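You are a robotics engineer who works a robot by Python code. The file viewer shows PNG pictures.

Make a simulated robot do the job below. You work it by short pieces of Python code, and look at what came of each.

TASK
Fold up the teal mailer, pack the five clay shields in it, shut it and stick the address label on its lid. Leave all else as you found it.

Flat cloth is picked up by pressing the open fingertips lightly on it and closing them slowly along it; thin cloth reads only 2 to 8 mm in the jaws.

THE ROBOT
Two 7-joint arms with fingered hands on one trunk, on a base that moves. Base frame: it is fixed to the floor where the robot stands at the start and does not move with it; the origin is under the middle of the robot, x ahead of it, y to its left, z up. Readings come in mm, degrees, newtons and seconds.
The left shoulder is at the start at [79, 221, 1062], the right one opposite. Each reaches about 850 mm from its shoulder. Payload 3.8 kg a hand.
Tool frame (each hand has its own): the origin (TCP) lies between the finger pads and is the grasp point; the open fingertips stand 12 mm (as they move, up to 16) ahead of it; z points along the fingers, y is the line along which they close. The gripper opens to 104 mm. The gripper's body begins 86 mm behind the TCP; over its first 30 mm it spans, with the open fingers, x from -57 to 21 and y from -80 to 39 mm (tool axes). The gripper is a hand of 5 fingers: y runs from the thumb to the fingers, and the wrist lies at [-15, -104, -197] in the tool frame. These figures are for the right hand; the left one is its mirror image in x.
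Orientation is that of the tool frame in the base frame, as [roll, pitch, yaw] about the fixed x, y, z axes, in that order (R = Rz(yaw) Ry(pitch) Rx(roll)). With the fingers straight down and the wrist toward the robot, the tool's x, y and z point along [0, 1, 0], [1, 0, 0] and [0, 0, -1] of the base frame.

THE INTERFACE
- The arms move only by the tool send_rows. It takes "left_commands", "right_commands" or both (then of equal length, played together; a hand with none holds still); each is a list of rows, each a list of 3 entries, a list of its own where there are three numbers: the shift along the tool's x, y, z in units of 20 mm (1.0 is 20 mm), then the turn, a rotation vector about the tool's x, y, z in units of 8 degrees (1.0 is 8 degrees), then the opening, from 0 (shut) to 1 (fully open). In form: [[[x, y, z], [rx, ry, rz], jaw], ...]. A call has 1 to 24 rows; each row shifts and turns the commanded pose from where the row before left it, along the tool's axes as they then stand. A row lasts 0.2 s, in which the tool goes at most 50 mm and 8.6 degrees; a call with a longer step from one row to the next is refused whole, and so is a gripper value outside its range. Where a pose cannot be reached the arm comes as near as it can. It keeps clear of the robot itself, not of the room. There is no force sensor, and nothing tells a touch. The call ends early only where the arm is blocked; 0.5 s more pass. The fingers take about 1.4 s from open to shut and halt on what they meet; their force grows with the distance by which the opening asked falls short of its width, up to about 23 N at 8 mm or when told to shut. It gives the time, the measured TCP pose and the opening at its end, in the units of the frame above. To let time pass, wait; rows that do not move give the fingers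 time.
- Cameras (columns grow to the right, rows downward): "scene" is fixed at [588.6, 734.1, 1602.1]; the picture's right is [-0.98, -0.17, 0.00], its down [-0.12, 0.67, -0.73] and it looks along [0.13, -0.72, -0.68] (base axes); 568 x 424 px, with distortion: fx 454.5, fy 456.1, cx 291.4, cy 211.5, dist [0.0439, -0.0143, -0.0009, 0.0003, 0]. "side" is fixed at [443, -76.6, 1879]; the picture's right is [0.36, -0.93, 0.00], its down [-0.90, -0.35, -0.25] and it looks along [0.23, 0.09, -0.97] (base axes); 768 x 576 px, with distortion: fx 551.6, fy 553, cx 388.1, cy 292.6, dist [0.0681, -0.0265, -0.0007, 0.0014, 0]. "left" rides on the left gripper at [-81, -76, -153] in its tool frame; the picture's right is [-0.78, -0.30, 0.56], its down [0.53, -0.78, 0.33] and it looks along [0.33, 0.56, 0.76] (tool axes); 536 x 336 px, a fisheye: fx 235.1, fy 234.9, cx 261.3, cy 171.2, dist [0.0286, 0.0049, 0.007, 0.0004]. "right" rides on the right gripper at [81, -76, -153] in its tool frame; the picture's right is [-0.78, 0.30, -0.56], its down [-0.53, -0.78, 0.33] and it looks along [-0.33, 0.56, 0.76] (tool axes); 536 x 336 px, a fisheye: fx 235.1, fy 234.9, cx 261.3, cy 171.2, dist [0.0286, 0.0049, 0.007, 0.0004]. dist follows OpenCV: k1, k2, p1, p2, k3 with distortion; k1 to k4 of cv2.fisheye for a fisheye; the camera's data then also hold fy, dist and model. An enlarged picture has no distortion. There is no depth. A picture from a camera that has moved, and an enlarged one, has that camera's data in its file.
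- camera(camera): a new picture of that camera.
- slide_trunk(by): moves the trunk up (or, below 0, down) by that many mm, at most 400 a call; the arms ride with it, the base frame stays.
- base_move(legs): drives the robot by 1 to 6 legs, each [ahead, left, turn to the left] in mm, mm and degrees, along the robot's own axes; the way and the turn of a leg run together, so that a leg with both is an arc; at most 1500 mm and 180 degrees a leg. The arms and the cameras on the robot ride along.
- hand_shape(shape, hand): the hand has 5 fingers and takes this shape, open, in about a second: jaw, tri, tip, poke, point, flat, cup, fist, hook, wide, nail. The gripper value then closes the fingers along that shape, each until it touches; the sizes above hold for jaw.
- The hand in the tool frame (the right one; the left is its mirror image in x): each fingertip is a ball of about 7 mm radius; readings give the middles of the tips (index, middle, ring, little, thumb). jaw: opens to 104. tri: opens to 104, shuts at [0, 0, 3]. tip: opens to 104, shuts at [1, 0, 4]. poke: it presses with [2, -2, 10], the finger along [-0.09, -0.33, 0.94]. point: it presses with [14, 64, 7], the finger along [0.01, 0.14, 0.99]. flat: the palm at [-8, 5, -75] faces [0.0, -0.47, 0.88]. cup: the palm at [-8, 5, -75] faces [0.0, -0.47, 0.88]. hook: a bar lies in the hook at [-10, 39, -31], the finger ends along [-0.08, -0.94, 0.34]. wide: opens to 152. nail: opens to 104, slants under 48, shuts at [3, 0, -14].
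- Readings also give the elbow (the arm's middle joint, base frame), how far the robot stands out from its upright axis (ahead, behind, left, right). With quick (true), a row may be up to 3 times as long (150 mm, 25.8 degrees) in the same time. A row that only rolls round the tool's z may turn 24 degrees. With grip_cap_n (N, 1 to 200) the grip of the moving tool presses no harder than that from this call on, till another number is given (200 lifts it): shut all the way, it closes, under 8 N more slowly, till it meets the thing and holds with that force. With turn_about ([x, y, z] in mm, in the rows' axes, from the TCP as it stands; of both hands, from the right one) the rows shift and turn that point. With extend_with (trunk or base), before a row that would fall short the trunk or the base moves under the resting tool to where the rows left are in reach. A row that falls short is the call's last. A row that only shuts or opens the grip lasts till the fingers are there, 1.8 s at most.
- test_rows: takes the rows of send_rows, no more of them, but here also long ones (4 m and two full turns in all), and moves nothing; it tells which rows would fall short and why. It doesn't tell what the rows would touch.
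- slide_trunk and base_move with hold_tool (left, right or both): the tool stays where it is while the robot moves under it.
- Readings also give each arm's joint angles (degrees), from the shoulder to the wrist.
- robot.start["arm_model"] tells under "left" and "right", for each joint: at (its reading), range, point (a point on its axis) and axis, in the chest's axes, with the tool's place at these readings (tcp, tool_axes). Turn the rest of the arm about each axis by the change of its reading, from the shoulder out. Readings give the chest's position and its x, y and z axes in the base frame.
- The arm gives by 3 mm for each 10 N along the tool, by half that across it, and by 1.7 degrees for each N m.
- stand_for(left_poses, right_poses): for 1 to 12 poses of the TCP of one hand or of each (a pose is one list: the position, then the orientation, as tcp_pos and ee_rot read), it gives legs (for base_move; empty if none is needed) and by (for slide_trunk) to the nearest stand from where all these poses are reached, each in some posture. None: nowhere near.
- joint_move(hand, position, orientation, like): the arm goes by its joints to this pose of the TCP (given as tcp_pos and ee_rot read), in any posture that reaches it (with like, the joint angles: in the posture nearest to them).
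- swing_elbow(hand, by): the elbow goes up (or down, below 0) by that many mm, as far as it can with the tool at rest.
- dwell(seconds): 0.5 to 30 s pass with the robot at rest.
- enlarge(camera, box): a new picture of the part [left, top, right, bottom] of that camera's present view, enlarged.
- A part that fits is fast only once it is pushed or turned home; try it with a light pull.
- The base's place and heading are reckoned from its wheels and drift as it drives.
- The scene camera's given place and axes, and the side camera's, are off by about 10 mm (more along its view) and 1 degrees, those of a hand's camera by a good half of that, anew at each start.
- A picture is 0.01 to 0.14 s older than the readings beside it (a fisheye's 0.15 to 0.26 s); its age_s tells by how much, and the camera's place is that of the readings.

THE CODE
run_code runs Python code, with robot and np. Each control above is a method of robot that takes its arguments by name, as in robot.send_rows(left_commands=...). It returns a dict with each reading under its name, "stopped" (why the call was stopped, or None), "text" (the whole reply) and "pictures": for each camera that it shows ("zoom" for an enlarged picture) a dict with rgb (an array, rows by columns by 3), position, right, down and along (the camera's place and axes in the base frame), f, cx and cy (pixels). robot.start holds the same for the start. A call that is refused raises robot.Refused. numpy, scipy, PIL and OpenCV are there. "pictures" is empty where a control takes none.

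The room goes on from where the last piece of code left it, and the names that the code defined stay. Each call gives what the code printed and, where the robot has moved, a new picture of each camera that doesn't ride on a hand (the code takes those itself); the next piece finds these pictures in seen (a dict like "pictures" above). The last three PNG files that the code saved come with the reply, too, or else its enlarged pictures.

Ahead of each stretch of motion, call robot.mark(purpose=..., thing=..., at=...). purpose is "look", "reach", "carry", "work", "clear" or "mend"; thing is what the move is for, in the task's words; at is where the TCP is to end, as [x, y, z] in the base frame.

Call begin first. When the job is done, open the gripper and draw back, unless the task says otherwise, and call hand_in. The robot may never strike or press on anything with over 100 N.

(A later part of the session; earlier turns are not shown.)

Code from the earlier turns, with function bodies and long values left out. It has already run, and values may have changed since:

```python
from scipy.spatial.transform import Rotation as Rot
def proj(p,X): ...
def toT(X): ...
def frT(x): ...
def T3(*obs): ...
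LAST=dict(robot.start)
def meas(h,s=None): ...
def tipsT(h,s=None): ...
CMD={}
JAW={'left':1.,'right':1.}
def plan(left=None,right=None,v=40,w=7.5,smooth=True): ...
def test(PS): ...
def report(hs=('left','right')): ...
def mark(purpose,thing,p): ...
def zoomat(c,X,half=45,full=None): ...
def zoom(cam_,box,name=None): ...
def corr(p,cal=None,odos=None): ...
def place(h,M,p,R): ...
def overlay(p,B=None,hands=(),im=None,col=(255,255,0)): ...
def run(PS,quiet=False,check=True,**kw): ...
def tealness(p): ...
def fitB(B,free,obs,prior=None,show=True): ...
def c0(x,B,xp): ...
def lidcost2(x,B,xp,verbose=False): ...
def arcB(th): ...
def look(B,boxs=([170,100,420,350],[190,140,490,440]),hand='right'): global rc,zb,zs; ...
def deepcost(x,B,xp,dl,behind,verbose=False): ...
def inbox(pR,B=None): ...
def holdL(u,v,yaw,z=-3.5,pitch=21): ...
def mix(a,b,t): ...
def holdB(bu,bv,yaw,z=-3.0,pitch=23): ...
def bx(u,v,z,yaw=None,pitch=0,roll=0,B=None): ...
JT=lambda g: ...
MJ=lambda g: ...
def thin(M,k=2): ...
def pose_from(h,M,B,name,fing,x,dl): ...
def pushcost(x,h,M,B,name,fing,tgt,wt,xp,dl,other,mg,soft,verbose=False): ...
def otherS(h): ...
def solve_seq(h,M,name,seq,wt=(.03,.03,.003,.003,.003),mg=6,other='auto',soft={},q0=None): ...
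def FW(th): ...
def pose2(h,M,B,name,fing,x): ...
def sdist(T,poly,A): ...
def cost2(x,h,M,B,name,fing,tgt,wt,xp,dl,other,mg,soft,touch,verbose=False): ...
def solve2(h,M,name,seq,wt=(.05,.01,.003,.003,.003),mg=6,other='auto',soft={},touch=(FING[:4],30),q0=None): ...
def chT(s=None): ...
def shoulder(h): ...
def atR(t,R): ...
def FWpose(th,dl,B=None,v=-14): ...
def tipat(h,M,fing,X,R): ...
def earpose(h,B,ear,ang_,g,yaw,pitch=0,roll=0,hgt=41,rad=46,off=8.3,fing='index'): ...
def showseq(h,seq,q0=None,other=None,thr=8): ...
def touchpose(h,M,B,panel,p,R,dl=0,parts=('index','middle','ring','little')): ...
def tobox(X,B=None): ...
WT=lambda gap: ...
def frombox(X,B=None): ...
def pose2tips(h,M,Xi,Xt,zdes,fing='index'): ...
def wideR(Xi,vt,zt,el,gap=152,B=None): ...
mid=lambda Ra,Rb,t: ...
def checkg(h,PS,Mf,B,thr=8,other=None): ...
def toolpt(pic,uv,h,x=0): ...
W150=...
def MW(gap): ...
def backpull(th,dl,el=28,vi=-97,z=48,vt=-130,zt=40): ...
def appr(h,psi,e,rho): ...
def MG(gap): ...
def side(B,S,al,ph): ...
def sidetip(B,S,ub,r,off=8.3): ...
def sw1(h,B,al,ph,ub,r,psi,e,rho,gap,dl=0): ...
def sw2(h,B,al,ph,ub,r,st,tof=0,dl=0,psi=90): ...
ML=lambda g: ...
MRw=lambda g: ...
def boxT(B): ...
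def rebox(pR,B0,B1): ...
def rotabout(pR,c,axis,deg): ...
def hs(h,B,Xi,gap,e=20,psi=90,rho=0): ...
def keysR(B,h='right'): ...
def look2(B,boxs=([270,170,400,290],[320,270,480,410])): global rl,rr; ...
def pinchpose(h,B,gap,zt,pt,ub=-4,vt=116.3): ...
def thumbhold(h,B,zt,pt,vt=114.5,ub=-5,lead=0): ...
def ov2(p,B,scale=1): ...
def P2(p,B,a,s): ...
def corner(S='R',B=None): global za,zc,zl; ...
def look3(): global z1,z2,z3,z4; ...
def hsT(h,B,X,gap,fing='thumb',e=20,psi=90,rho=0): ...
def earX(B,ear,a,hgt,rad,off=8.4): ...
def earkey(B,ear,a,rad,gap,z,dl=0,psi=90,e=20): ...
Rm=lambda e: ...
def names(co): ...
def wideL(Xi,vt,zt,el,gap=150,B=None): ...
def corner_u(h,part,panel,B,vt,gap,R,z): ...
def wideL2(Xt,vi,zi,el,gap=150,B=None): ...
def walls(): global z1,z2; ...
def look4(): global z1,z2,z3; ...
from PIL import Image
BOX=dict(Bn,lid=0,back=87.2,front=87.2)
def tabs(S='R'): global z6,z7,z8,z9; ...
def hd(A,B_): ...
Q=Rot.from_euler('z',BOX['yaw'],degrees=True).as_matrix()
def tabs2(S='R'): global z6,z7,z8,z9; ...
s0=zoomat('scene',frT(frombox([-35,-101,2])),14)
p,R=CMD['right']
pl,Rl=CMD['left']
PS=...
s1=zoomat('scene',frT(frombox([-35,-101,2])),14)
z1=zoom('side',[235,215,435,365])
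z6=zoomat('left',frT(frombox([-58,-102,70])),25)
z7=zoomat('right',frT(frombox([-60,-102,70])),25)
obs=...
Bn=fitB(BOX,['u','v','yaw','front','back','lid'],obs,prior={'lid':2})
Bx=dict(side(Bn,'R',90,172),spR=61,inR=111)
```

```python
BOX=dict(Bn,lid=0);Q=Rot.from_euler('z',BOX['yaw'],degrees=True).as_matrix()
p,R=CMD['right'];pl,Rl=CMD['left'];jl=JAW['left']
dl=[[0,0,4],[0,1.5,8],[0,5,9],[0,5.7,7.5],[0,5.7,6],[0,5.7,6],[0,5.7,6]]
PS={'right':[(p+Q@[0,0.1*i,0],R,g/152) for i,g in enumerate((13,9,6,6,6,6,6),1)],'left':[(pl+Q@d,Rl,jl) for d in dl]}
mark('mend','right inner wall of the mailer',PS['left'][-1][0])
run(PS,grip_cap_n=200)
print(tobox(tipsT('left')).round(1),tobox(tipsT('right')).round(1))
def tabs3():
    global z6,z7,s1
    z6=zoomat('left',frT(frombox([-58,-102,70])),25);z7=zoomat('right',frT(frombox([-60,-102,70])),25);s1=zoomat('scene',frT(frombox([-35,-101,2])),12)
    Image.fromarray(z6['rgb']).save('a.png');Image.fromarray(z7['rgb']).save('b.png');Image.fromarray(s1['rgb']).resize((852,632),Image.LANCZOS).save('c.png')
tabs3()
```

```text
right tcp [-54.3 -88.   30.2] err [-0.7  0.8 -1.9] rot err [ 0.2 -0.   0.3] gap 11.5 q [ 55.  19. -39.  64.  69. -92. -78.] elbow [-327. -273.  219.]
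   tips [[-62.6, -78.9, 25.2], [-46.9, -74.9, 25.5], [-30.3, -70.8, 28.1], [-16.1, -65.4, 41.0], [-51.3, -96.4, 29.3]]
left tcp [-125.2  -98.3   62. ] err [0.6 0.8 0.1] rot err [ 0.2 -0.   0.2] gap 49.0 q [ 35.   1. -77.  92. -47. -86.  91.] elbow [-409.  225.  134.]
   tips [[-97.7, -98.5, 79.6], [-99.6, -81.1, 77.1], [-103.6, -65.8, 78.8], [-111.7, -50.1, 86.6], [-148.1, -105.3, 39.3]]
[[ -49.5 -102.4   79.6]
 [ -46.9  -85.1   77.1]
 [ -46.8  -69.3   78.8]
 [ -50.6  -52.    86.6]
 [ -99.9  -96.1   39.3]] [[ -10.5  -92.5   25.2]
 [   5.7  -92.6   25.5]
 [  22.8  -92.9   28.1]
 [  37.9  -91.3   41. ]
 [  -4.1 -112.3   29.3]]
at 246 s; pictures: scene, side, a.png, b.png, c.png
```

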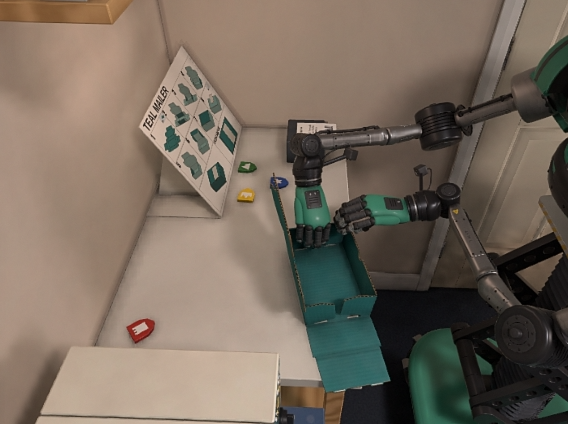

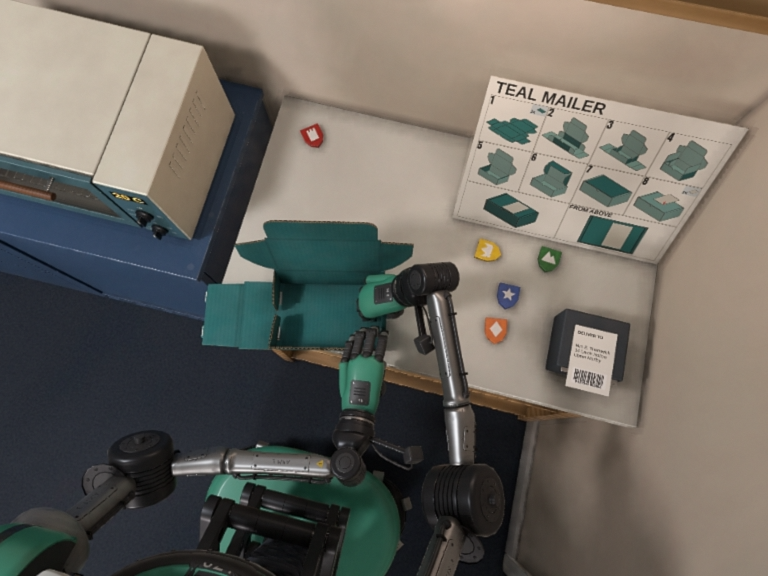

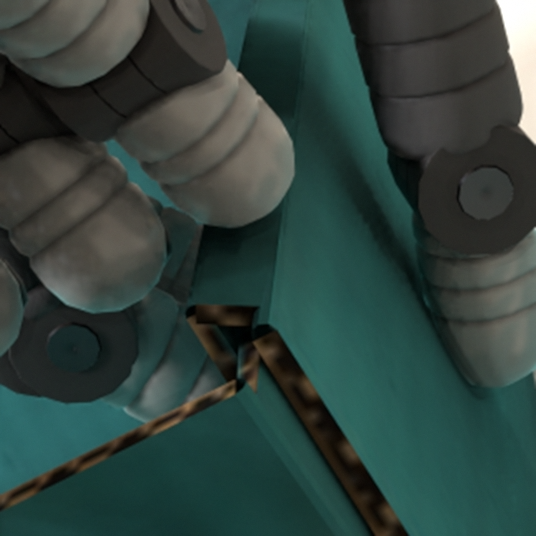

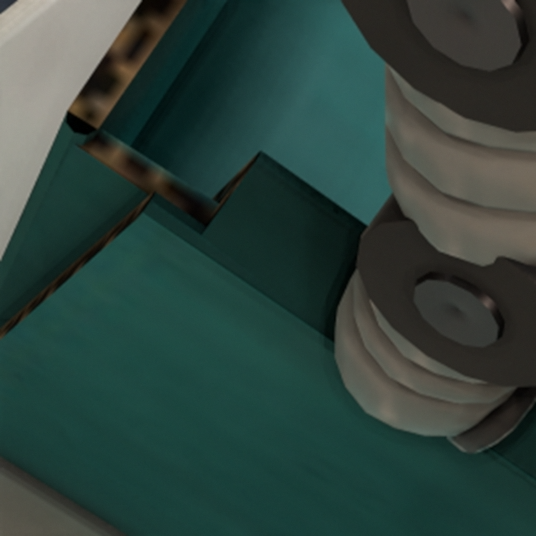

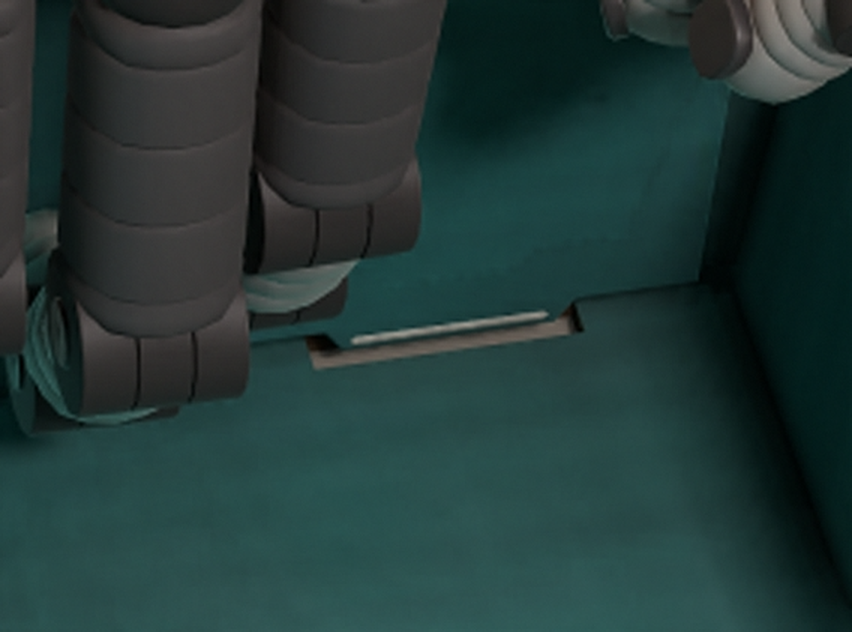

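```python
for n,a,b in [('A',(192,306),(261,151)),('B',(258,308),(204,232)),('outer top corner',(277,333),(146,208)),('front top corner',(238,390),(68,116))]:
    X,e=T3((z6,*a),(z7,*b));print(n,tobox(X).round(1),np.round(e,1))
print(tobox(tipsT('left'))[0])
```

```text
A [[-65.2 -95.6  72.2]] [0.2 0.2]
B [[ -65.3 -101.4   68.9]] [0.6 0.6]
outer top corner [[ -69.5 -102.2   67.6]] [0.1 0.1]
front top corner [[-77.2 -98.8  67.3]] [0.6 0.6]
[ -49.5 -102.4   79.6]
at 246 s; pictures: none, as the robot has not moved
```

```python
p,R=CMD['right'];pl,Rl=CMD['left'];jl=JAW['left']
dl=[[0,3,1.5],[0,6,1],[0,6.2,-2],[0,6.3,-5],[0,6.4,-7.5],[0,6.5,-9.5]];dr=[0,0,0,-1,-2,-3]
PS={'right':[(p+[0,0,d],R,JAW['right']) for d in dr],'left':[(pl+Q@d,Rl,jl) for d in dl]}
mark('work','top of the right double wall',PS['left'][-1][0])
run(PS)
print(tobox(tipsT('left')).round(1)[0],tobox(tipsT('right')).round(1),LAST['left_fingertips'][0])
tabs3()
```

```text
right tcp [-54.6 -85.7  30.6] err [-1.   3.   1.5] rot err [ 0.2 -0.1  0.2] gap 12.2 q [ 55.  19. -39.  64.  69. -92. -78.] elbow [-331. -272.  217.]
   tips [[-63.1, -77.1, 26.2], [-46.3, -72.5, 27.3], [-29.3, -69.3, 29.0], [-16.9, -64.3, 41.4], [-51.6, -94.3, 29.4]]
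left tcp [-128.1  -93.2   57.2] err [-0.6 -0.4  4.8] rot err [-0.1 -0.7  0.1] gap 51.2 q [ 35.   3. -78.  92. -47. -86.  93.] elbow [-409.  228.  132.]
   tips [[-98.4, -92.7, 77.3], [-102.6, -75.9, 72.5], [-106.6, -60.7, 74.1], [-114.8, -44.9, 81.7], [-150.7, -100.2, 34.3]]
[-48.7 -96.7  77.3] [[ -10.6  -90.6   26.2]
 [   6.9  -90.5   27.3]
 [  24.   -91.7   29. ]
 [  37.3  -90.1   41.4]
 [  -3.9 -110.2   29.4]] [-6.2, 35.1, 4.0]
at 247 s; pictures: scene, side, a.png, b.png, c.png
```

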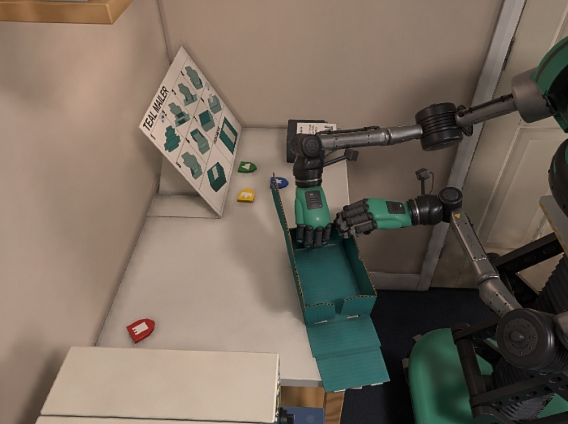

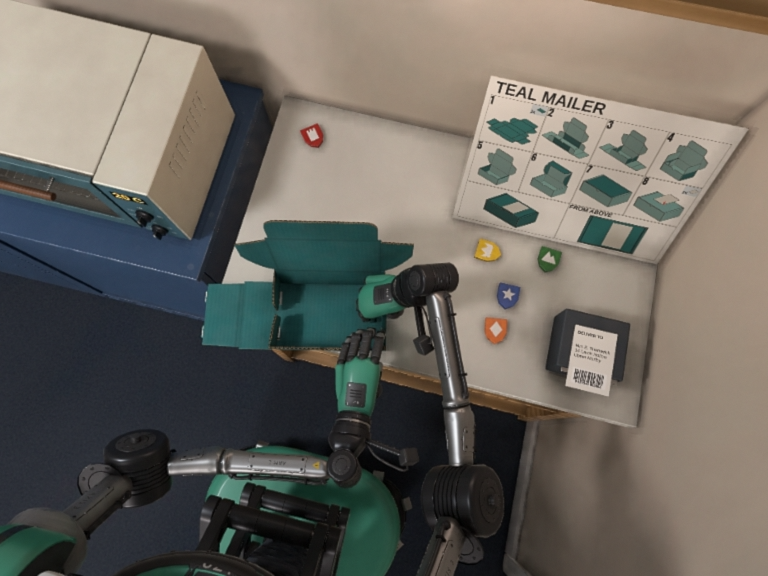

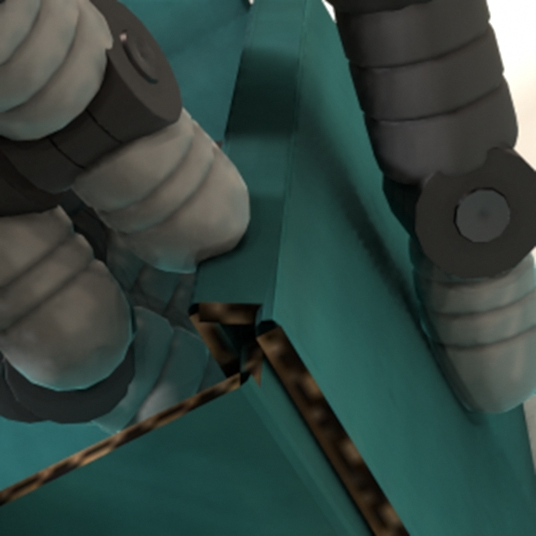

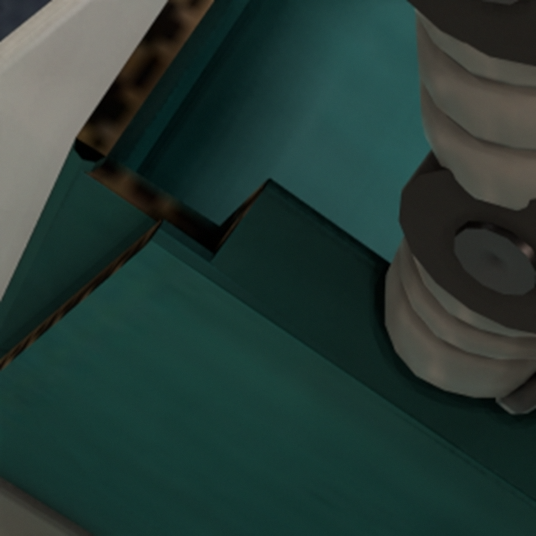

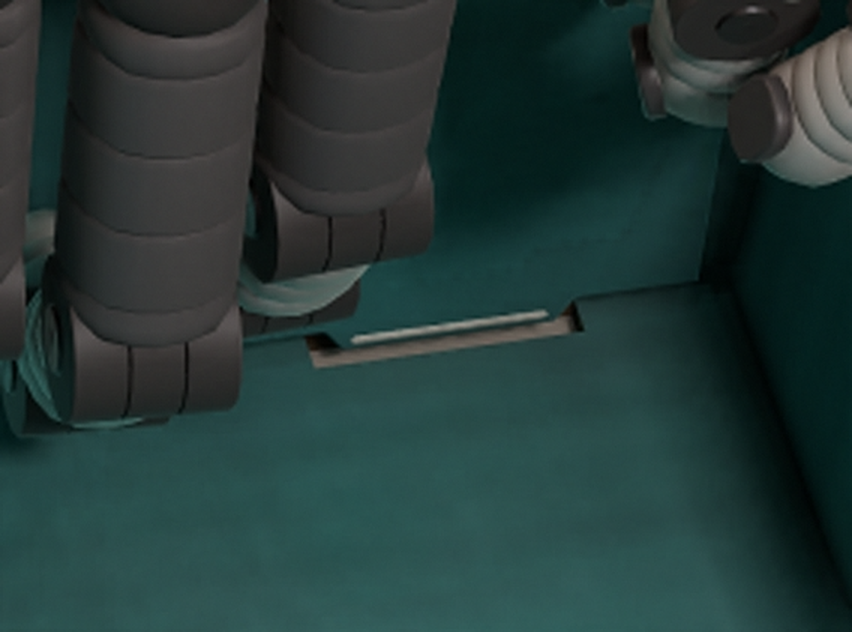

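```python
p,R=CMD['right'];pl,Rl=CMD['left'];jl=JAW['left']
dl=[[0,0,-2],[-0.5,0,-4],[-1,0,-6],[-1.5,0,-7.5],[-1.5,0,-7.5]];dr=[0.6,1.2,1.8,2.2,2.2]
PS={'right':[(p+Q@[0,d,0],R,JAW['right']) for d in dr],'left':[(pl+Q@d,Rl,jl) for d in dl]}
run(PS)
print(tobox(tipsT('left')).round(1)[0],tobox(tipsT('right')).round(1),LAST['left_fingertips'][0])
tabs3()
```

```text
right tcp [-54.3 -85.3  29.9] err [-0.2  1.3  0.8] rot err [ 0.  -0.4  0.1] gap 9.8 q [ 55.  19. -39.  64.  69. -92. -78.] elbow [-331. -272.  218.]
   tips [[-62.8, -78.0, 25.7], [-46.2, -73.7, 26.7], [-29.0, -69.0, 28.3], [-16.7, -64.0, 40.8], [-51.5, -94.7, 30.2]]
left tcp [-128.8  -94.3   54.9] err [ 0.1 -1.1 10. ] rot err [-0.4 -1.7  0.4] gap 51.4 q [ 35.   2. -79.  92. -48. -86.  94.] elbow [-408.  228.  131.]
   tips [[-98.9, -95.0, 76.8], [-103.7, -76.9, 70.6], [-107.8, -61.6, 72.0], [-116.2, -45.8, 79.4], [-151.0, -101.5, 31.6]]
[-49.7 -98.8  76.8] [[ -10.5  -91.5   25.7]
 [   6.6  -91.6   26.7]
 [  24.4  -91.5   28.3]
 [  37.6  -89.8   40.8]
 [  -3.8 -110.6   30.2]] [-7.9, 36.1, 3.6]
at 249 s; pictures: scene, side, a.png, b.png, c.png
```

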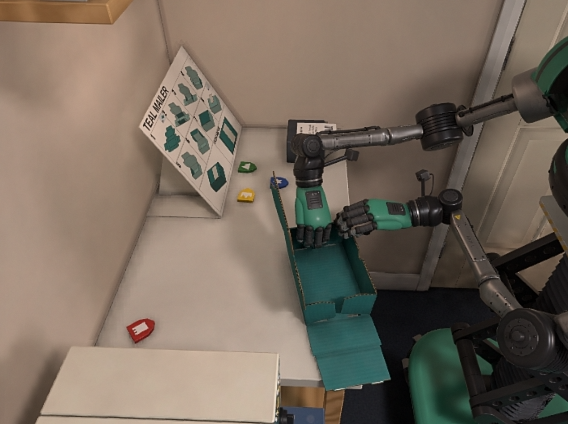

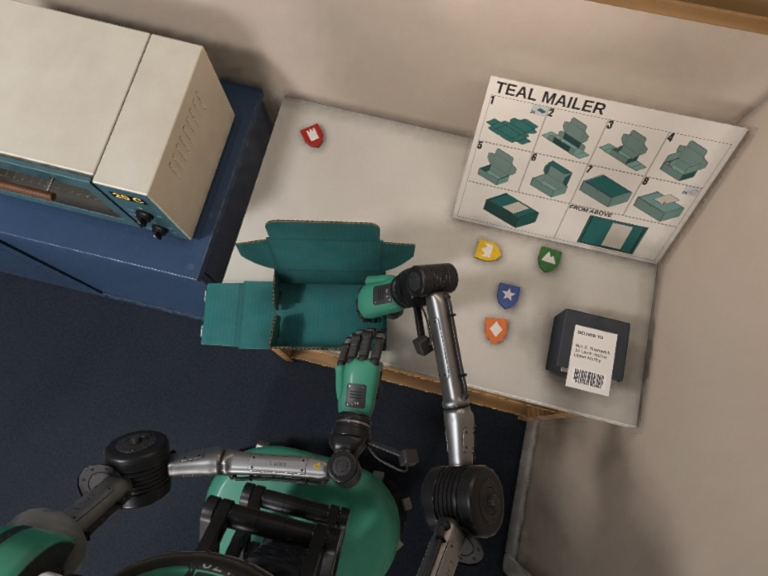

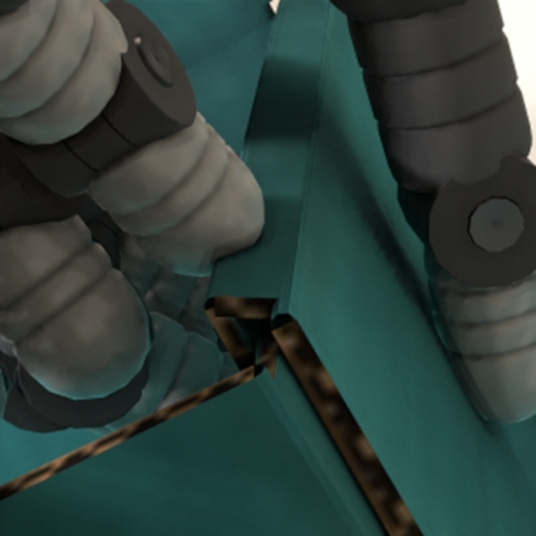

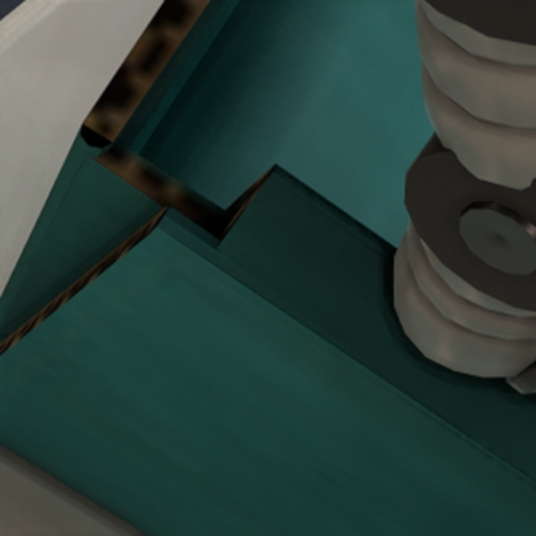

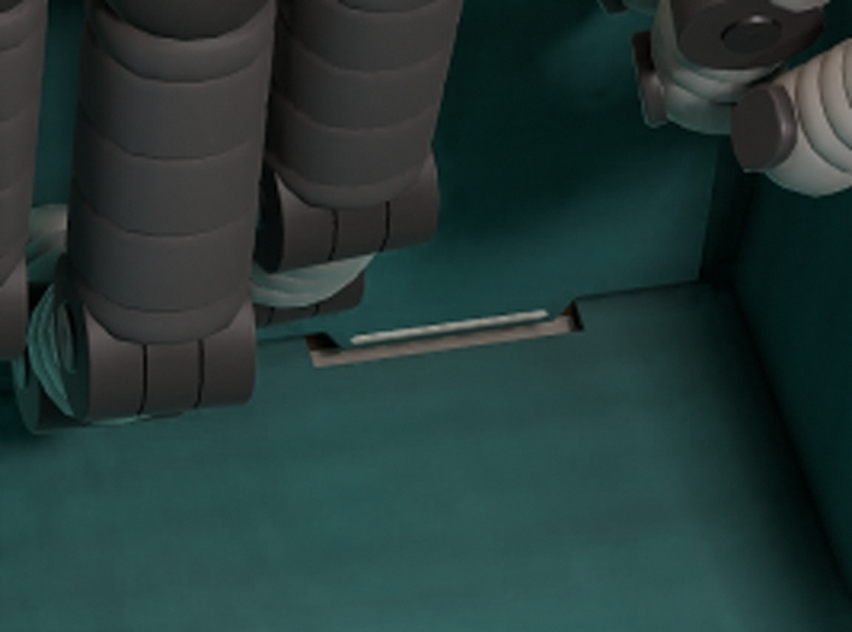

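```python
z1=zoom('side',[235,215,435,365])
za=zoomat('side',frT(frombox([35,108,2])),12);zb_=zoomat('side',frT(frombox([-35,108,2])),12)
zc=zoomat('scene',frT(frombox([0,105,30])),26)
Image.fromarray(overlay(z1,BOX)).save('a.png');Image.fromarray(np.vstack([za['rgb'],zb_['rgb']])).save('b.png');Image.fromarray(zc['rgb']).resize((1136,842),Image.LANCZOS).save('c.png')
print(za['f'],za['rgb'].shape,np.linalg.norm(frT(frombox([35,108,2]))-corr(za)['position']),tobox(toT(corr(za)['position'])),tobox(toT(corr(zc)['position'])))
```

```text
8813.3 (576, 768, 3) 1125.589142601559 [[-228.6  -92.2 1077.8]] [[211.5 610.8 801.3]]
at 249 s; pictures: a.png, b.png, c.png
```

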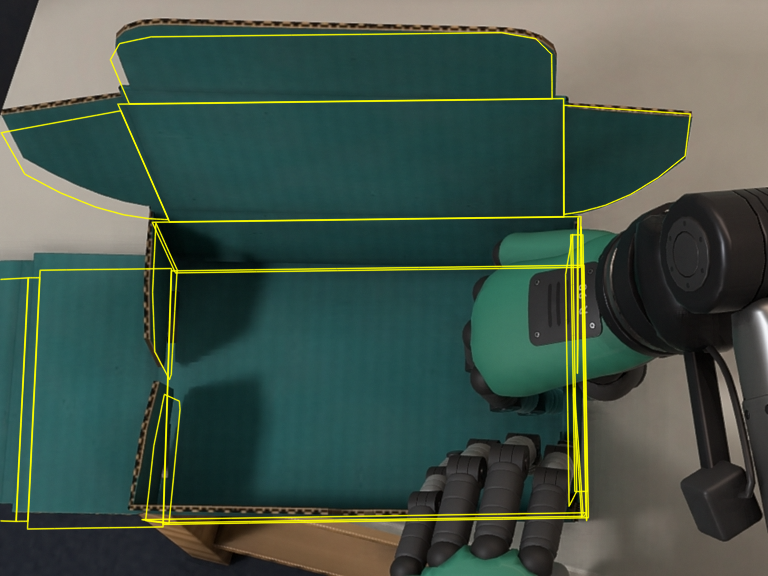

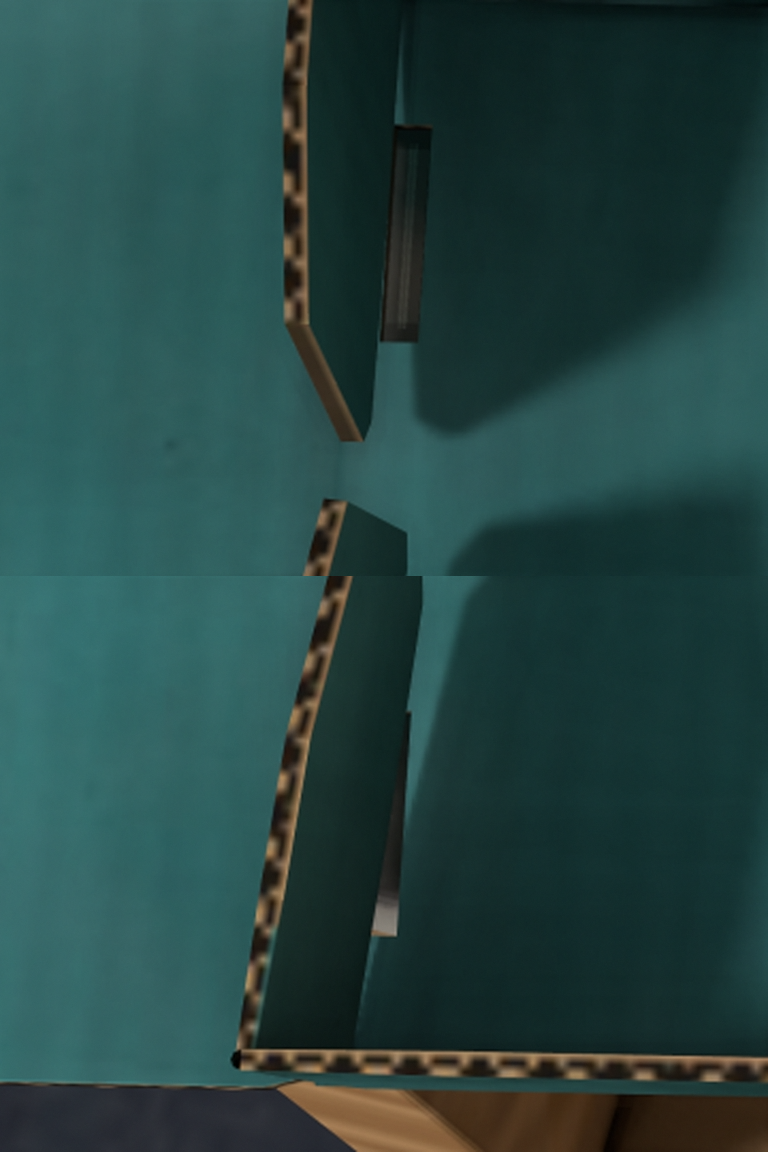

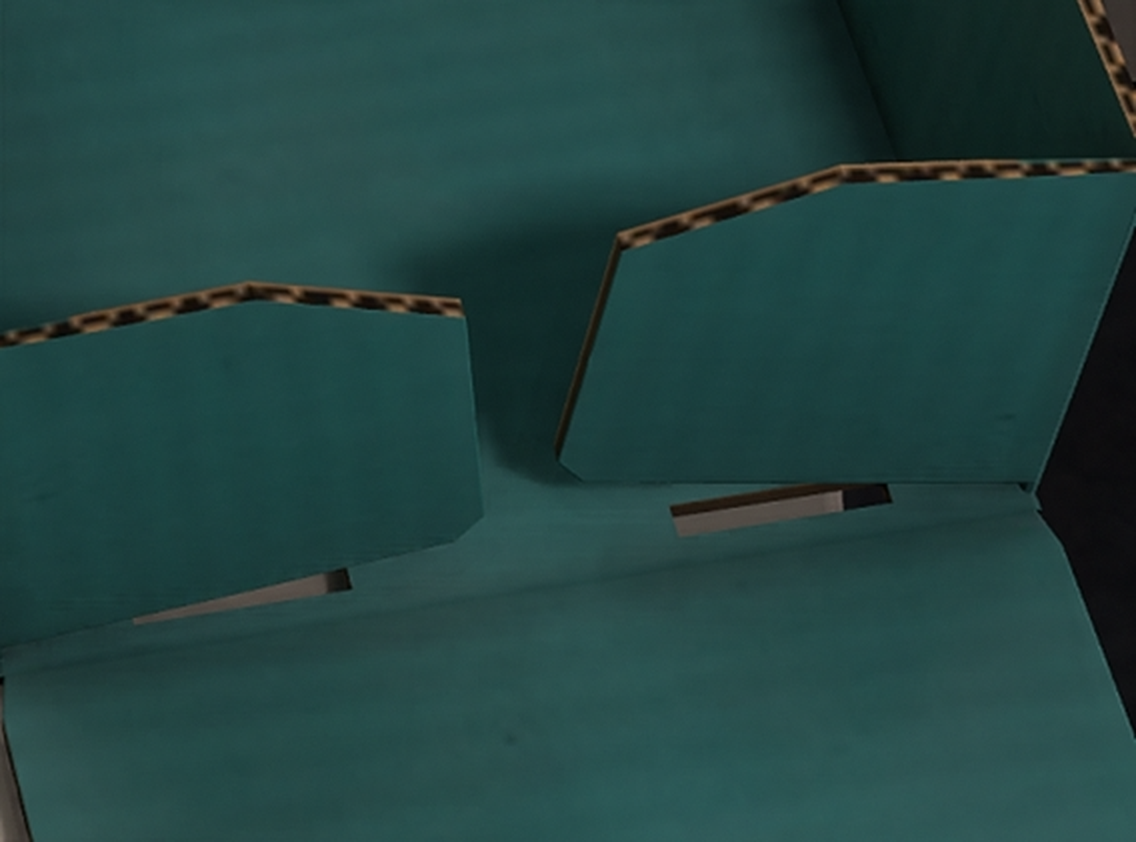

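```python
obs=[(z1,'front',-133.2,106,131,507),(z1,'outL',-68,176.5,16,512),(z1,'outL',68,176.5,35,254),(z1,'tuck',263.5,92.5,126,88),(z1,'lid',263.5,-97.5,567,97),(z1,'tuck',324.5,72,152,22),(z1,'tuck',324.5,-72,505,27),(z1,'back',133.5,106,150,208),(z1,'back',133.5,-106,583,216)]
Bn=fitB(BOX,['u','v','yaw','front','back','lid'],obs,prior={'lid':2})
for n,a,b in [('A',(214,297),(276,165)),('B',(275,299),(220,245)),('outer top corner',(293,319),(160,220)),('front top corner',(257,376),(82,124))]:
    X,e=T3((z6,*a),(z7,*b));print(n,tobox(X,Bn).round(1),np.round(e,1))
print(tobox(tipsT('right'),Bn).round(1))
print(W150)
for g in (152,144,136,128):
    M=MG(g);print(g,{k:np.round(M[k][[len(M[k])*2//3,-1],:3]).tolist() for k in ('thumb','index','middle','ring','little')})
Image.fromarray(overlay(z1,Bn)).save('a.png')
```

```text
{'u': -74.3, 'v': 16.9, 'yaw': 12.9, 'front': 83.3, 'back': 83.1, 'lid': -0.1} res [-0.4 -0.   0.9 -0.1  2.4  0.2  1.6  0.  -1.8 -0.1 -0.1 -0.4 -1.5  0.5  0.6 -0.1 -1.9  0.1]
A [[ -63.  -102.4   71.9]] [0.6 0.6]
B [[ -62.9 -107.9   68.8]] [0.1 0.1]
outer top corner [[ -67.2 -108.9   67.8]] [0.6 0.6]
front top corner [[ -75.  -105.6   66.9]] [0.3 0.3]
[[  -9.9  -95.    25.7]
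 [   7.2  -94.5   26.7]
 [  25.   -93.8   28.3]
 [  38.1  -91.7   40.8]
 [  -2.6 -113.9   30.2]]
{'index': [(12, 26, -82, 10), (10, 64, -50, 9.5), (8, 76, -29, 8.5), (6.2, 82, -13.2, 7.3)], 'middle': [(-10, 28, -84, 10), (-11, 70, -54, 9.5), (-11.5, 80, -29, 8.5), (-11.6, 82, -11.8, 7.3)], 'ring': [(-30, 24, -85, 10), (-29, 64, -54, 9.5), (-28.5, 76, -31, 8.5), (-28.2, 82, -15, 7.3)], 'little': [(-47, 12, -88, 10), (-46, 48, -63, 9), (-45, 63, -46, 8), (-44.6, 74, -32.6, 7)], 'thumb': [(4, -22, -92, 15), (2, -44, -58, 12), (1, -65, -27, 9.5), (-0.3, -83.3, -13, 7.5)]}
152 {'thumb': [[1.0, -60.0, -36.0], [-0.0, -84.0, -14.0]], 'index': [[9.0, 70.0, -42.0], [6.0, 83.0, -14.0]], 'middle': [[-11.0, 75.0, -44.0], [-12.0, 83.0, -13.0]], 'ring': [[-29.0, 70.0, -45.0], [-28.0, 83.0, -16.0]], 'little': [[-46.0, 56.0, -55.0], [-45.0, 75.0, -33.0]]}
144 {'thumb': [[1.0, -58.0, -34.0], [-0.0, -80.0, -10.0]], 'index': [[9.0, 67.0, -39.0], [6.0, 79.0, -10.0]], 'middle': [[-11.0, 73.0, -41.0], [-12.0, 79.0, -9.0]], 'ring': [[-29.0, 68.0, -42.0], [-28.0, 79.0, -12.0]], 'little': [[-45.0, 54.0, -53.0], [-44.0, 72.0, -30.0]]}
136 {'thumb': [[1.0, -56.0, -33.0], [-0.0, -76.0, -7.0]], 'index': [[9.0, 65.0, -36.0], [6.0, 75.0, -7.0]], 'middle': [[-11.0, 71.0, -37.0], [-11.0, 75.0, -6.0]], 'ring': [[-29.0, 65.0, -39.0], [-28.0, 75.0, -9.0]], 'little': [[-45.0, 52.0, -51.0], [-44.0, 69.0, -27.0]]}
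128 {'thumb': [[1.0, -54.0, -31.0], [-0.0, -72.0, -4.0]], 'index': [[9.0, 62.0, -34.0], [6.0, 71.0, -3.0]], 'middle': [[-11.0, 69.0, -35.0], [-11.0, 71.0, -2.0]], 'ring': [[-28.0, 63.0, -37.0], [-28.0, 71.0, -6.0]], 'little': [[-45.0, 50.0, -49.0], [-44.0, 66.0, -24.0]]}
at 249 s; pictures: a.png
```

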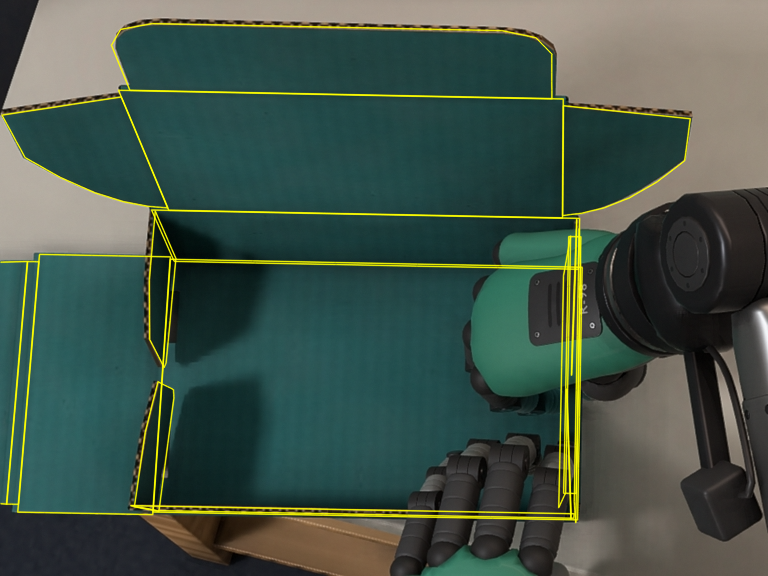

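```python
BOX=dict(Bn,lid=0);Q=Rot.from_euler('z',BOX['yaw'],degrees=True).as_matrix()
BR=dict(side(BOX,'R',90,180),spR=60,inR=120)
pl,Rl=CMD['left'];Xi=tobox(tipsT('left'))[0];print(Xi)
ks=[]
for g,dz,du,sp in ((50,3.5,0,7),(32,5.5,0,6),(17,6,0,4)):
    p,_=tipat('left',MG(g),'index',frombox(Xi+[du-1,1,dz]),Rl);ks.append((p,Rl,g/152,sp));print(g,tobox(place('left',MG(g),p,Rl)['thumb'][[8,-1],:3]).round(1).tolist())
PS=plan(left=ks);checkg('left',PS,MRw,dict(BR,front=90),6,place('right',MG(10),*meas('right')));test(PS)
```

```text
[ -48.9 -103.7   76.8]
50 [[-139.3, -88.7, 84.1], [-100.8, -97.6, 39.8]]
32 [[-131.6, -88.7, 91.4], [-86.7, -97.3, 52.9]]
17 [[-125.2, -88.7, 96.3], [-74.9, -97.1, 62.7]]
left 8 rows {'index/inR': (-7.3, 0), 'index/spR': (-7.1, 0), 'index/efR': (-4.7, 0), 'index/outR': (-2.1, 0), 'thumb/front': (-0.3, 7), 'thumb/efR': (3.6, 7), 'little/front': (3.7, 0), 'thumb/inR': (4.2, 7), 'thumb/outR': (4.4, 7), 'other': (9.0, 7)}
left 8 rows: every row is in reach
left fingertips at the last pose, as now bent (base frame): [[629.0, -12.0, 897.0], [622.0, 4.0, 892.0], [616.0, 19.0, 893.0], [606.0, 34.0, 901.0], [577.0, -26.0, 854.0]]
at 249 s; pictures: scene, side
```

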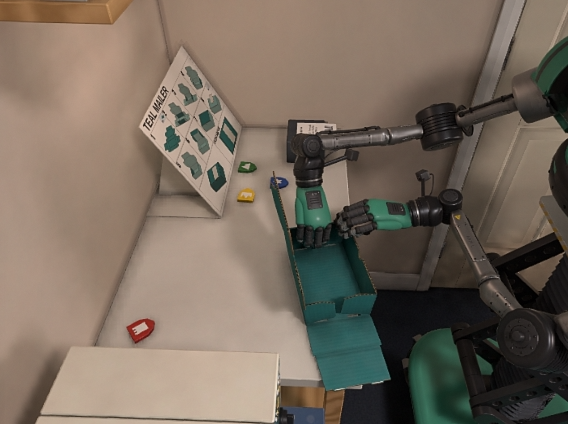

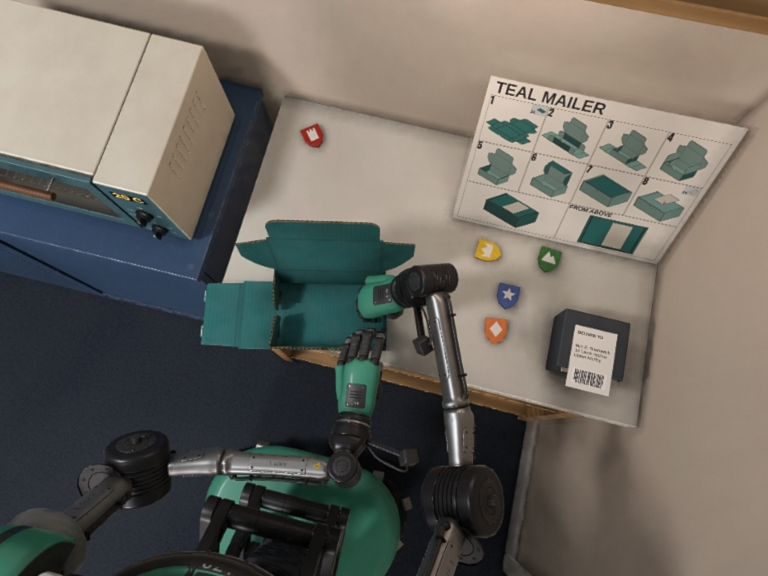

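```python
R2=appr('left',BOX['yaw']-18,40,78)
ks=[]
for g,dz,du,t,sp in ((50,4,0,0,7),(38,6,-1,.6,8),(28,6,-1,1,6),(24,6,1.0,1,3)):
    Rk=mid(Rl,R2,t);p,_=tipat('left',MG(g),'index',frombox(Xi+[du-1,1,dz]),Rk);ks.append((p,Rk,g/152,sp));print(g,tobox(place('left',MG(g),p,Rk)['thumb'][-1,:3]).round(1).tolist())
PS=plan(left=ks);checkg('left',{'left':PS['left'][3:]},MRw,dict(BR,front=90),6,place('right',MG(10),*meas('right')));test(PS)
mark('mend','front wall of the mailer',ks[-1][0])
run(PS)
print(tobox(tipsT('left')).round(1));tabs3()
```

```text
50 [[-100.8, -97.6, 40.3]]
38 [[-88.6, -96.9, 45.5]]
28 [[-79.1, -96.7, 50.3]]
24 [[-74.5, -96.7, 53.3]]
left 4 rows {'thumb/front': (-0.7, 3), 'index/spR': (1.8, 0), 'index/inR': (1.8, 0), 'thumb/efR': (3.6, 3), 'thumb/inR': (4.4, 3), 'thumb/outR': (4.5, 3), 'index/outR': (5.9, 0), 'other': (10.1, 3)}
left 7 rows: every row is in reach
left fingertips at the last pose, as now bent (base frame): [[625.0, -14.0, 897.0], [620.0, 3.0, 891.0], [615.0, 18.0, 892.0], [604.0, 33.0, 899.0], [581.0, -24.0, 845.0]]
left tcp [-116.8  -91.8   71.7] err [-2.3 -1.   1.6] rot err [-0.1  0.4 -0.3] gap 28.9 q [ 37.   5. -81.  92. -54. -82.  97.] elbow [-406.  245.  136.]
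   tips [[-104.6, -95.6, 81.1], [-100.0, -77.2, 84.6], [-107.0, -62.8, 79.0], [-116.3, -46.0, 86.7], [-129.3, -94.3, 52.6]]
[[ -54.6 -103.    81.1]
 [ -46.   -86.    84.6]
 [ -49.7  -70.4   79. ]
 [ -55.   -52.    86.7]
 [ -78.4  -96.2   52.6]]
at 256 s; pictures: scene, side, a.png, b.png, c.png
```

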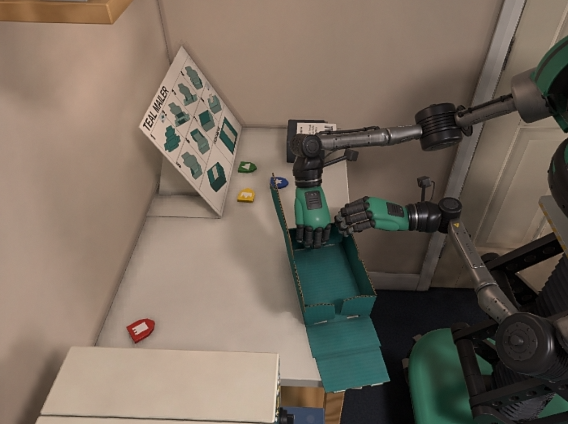

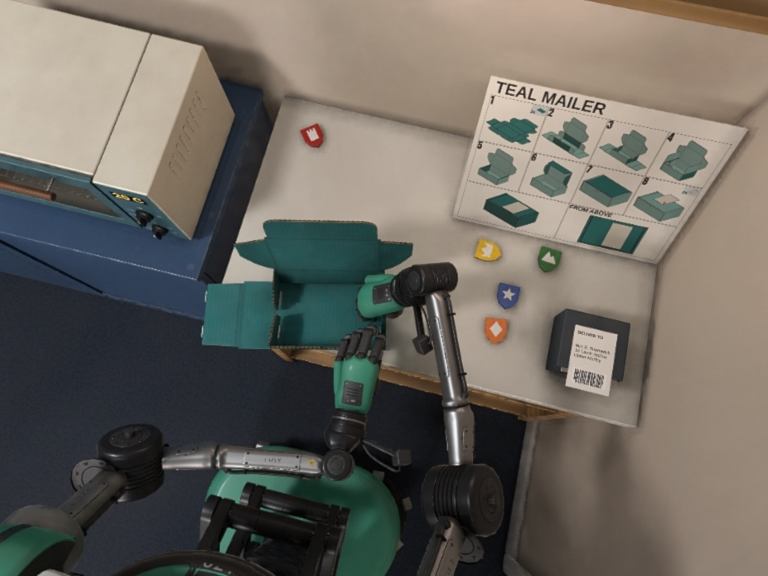

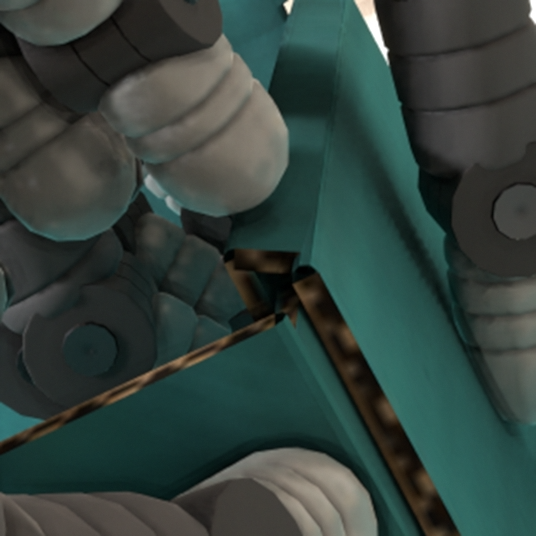

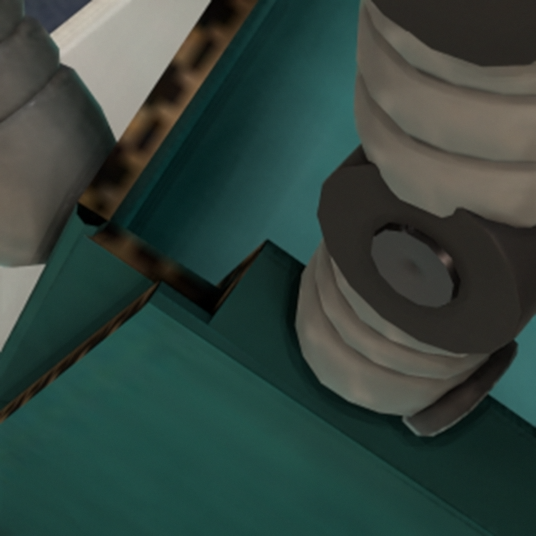

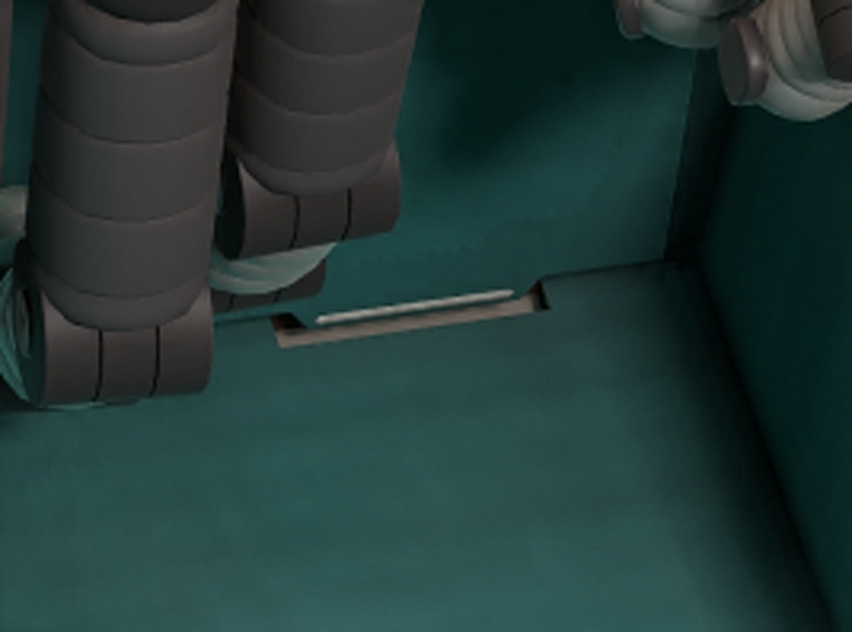

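```python
print(LAST['left_fingertips']);report(['right'])
za=zoomat('side',frT(frombox([-35,-85,100])),30);zc=zoomat('scene',frT(frombox([-35,-85,90])),26)
Image.fromarray(za['rgb']).save('a.png');Image.fromarray(zc['rgb']).resize((852,632),Image.LANCZOS).save('b.png')
```

```text
[[-5.8, 14.4, 3.5], [11.6, 22.7, 3.4], [27.0, 16.1, 0.6], [42.7, 18.3, -12.7], [1.1, -22.7, 3.1]]
right tcp [-53.9 -84.8  29.8] err [0.2 1.8 0.7] rot err [ 0.1 -0.4  0.2] gap 10.6 q [ 55.  19. -39.  64.  69. -92. -78.] elbow [-328. -271.  219.]
   tips [[-62.3, -77.4, 25.6], [-45.8, -73.1, 26.6], [-30.2, -69.2, 27.7], [-16.2, -63.4, 40.7], [-51.0, -94.1, 30.1]]
at 256 s; pictures: a.png, b.png
```

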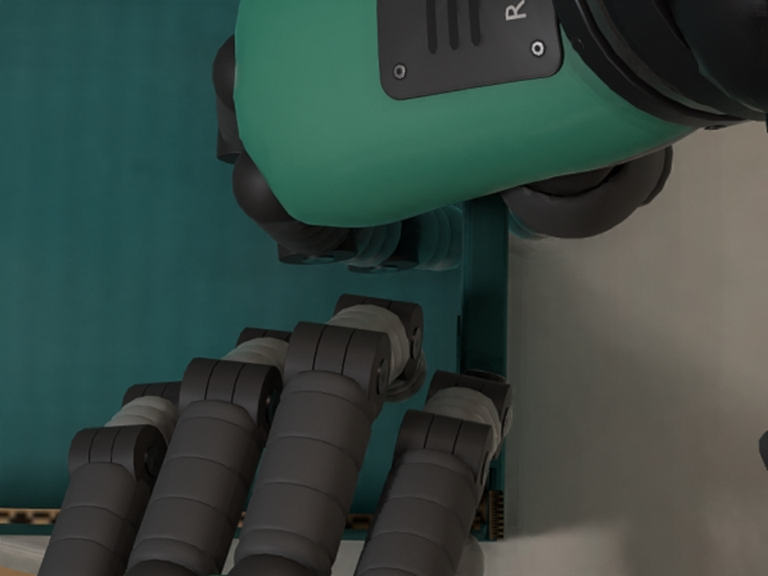

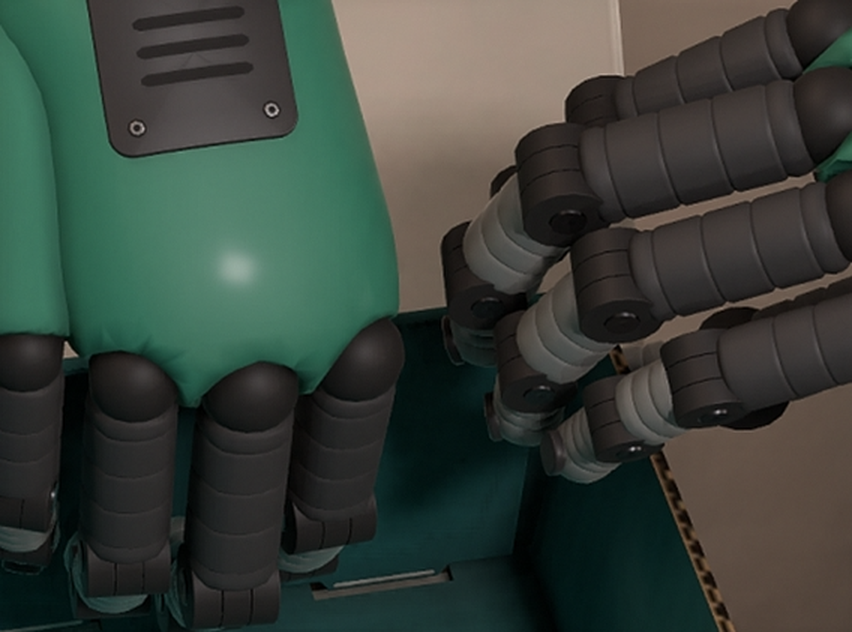

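```python
p,R=CMD['right'];pl,Rl=CMD['left'];jl=JAW['left']
dl=[[0,0,-2.5],[0.7,0,-3.5],[1.4,0,-3.5],[2,0,-3.5],[2,0,-3.5]]
PS={'right':[(p+Q@[0,1.5,0.5],R,13/152) for d in dl],'left':[(pl+Q@d,Rl,jl) for d in dl]}
run(PS)
print(tobox(tipsT('left')).round(1),tobox(tipsT('right')).round(1));tabs3()
```

```text
right tcp [-54.8 -84.8  27.6] err [-0.3  0.4 -2. ] rot err [ 0.1 -0.3  0.3] gap 13.1 q [ 55.  19. -40.  64.  69. -92. -78.] elbow [-329. -272.  219.]
   tips [[-63.5, -75.1, 23.1], [-47.1, -71.4, 24.6], [-32.0, -67.6, 25.1], [-17.5, -62.0, 37.9], [-51.2, -96.1, 26.8]]
left tcp [-111.8  -91.4   69.4] err [ 0.8 -1.1  2.8] rot err [-0.   0.3 -0.1] gap 20.5 q [ 37.   5. -81.  91. -55. -82.  98.] elbow [-402.  242.  136.]
   tips [[-100.1, -96.0, 77.8], [-97.7, -78.1, 78.9], [-105.6, -62.0, 74.2], [-113.6, -45.9, 80.9], [-121.7, -94.3, 55.9]]
[[ -50.3 -104.3   77.8]
 [ -43.9  -87.4   78.9]
 [ -48.1  -70.    74.2]
 [ -52.4  -52.5   80.9]
 [ -70.9  -97.8   55.9]] [[ -10.   -92.1   23.1]
 [   6.8  -92.1   24.6]
 [  22.4  -91.8   25.1]
 [  37.8  -89.6   37.9]
 [  -2.6 -115.3   26.8]]
at 257 s; pictures: scene, side, a.png, b.png, c.png
```

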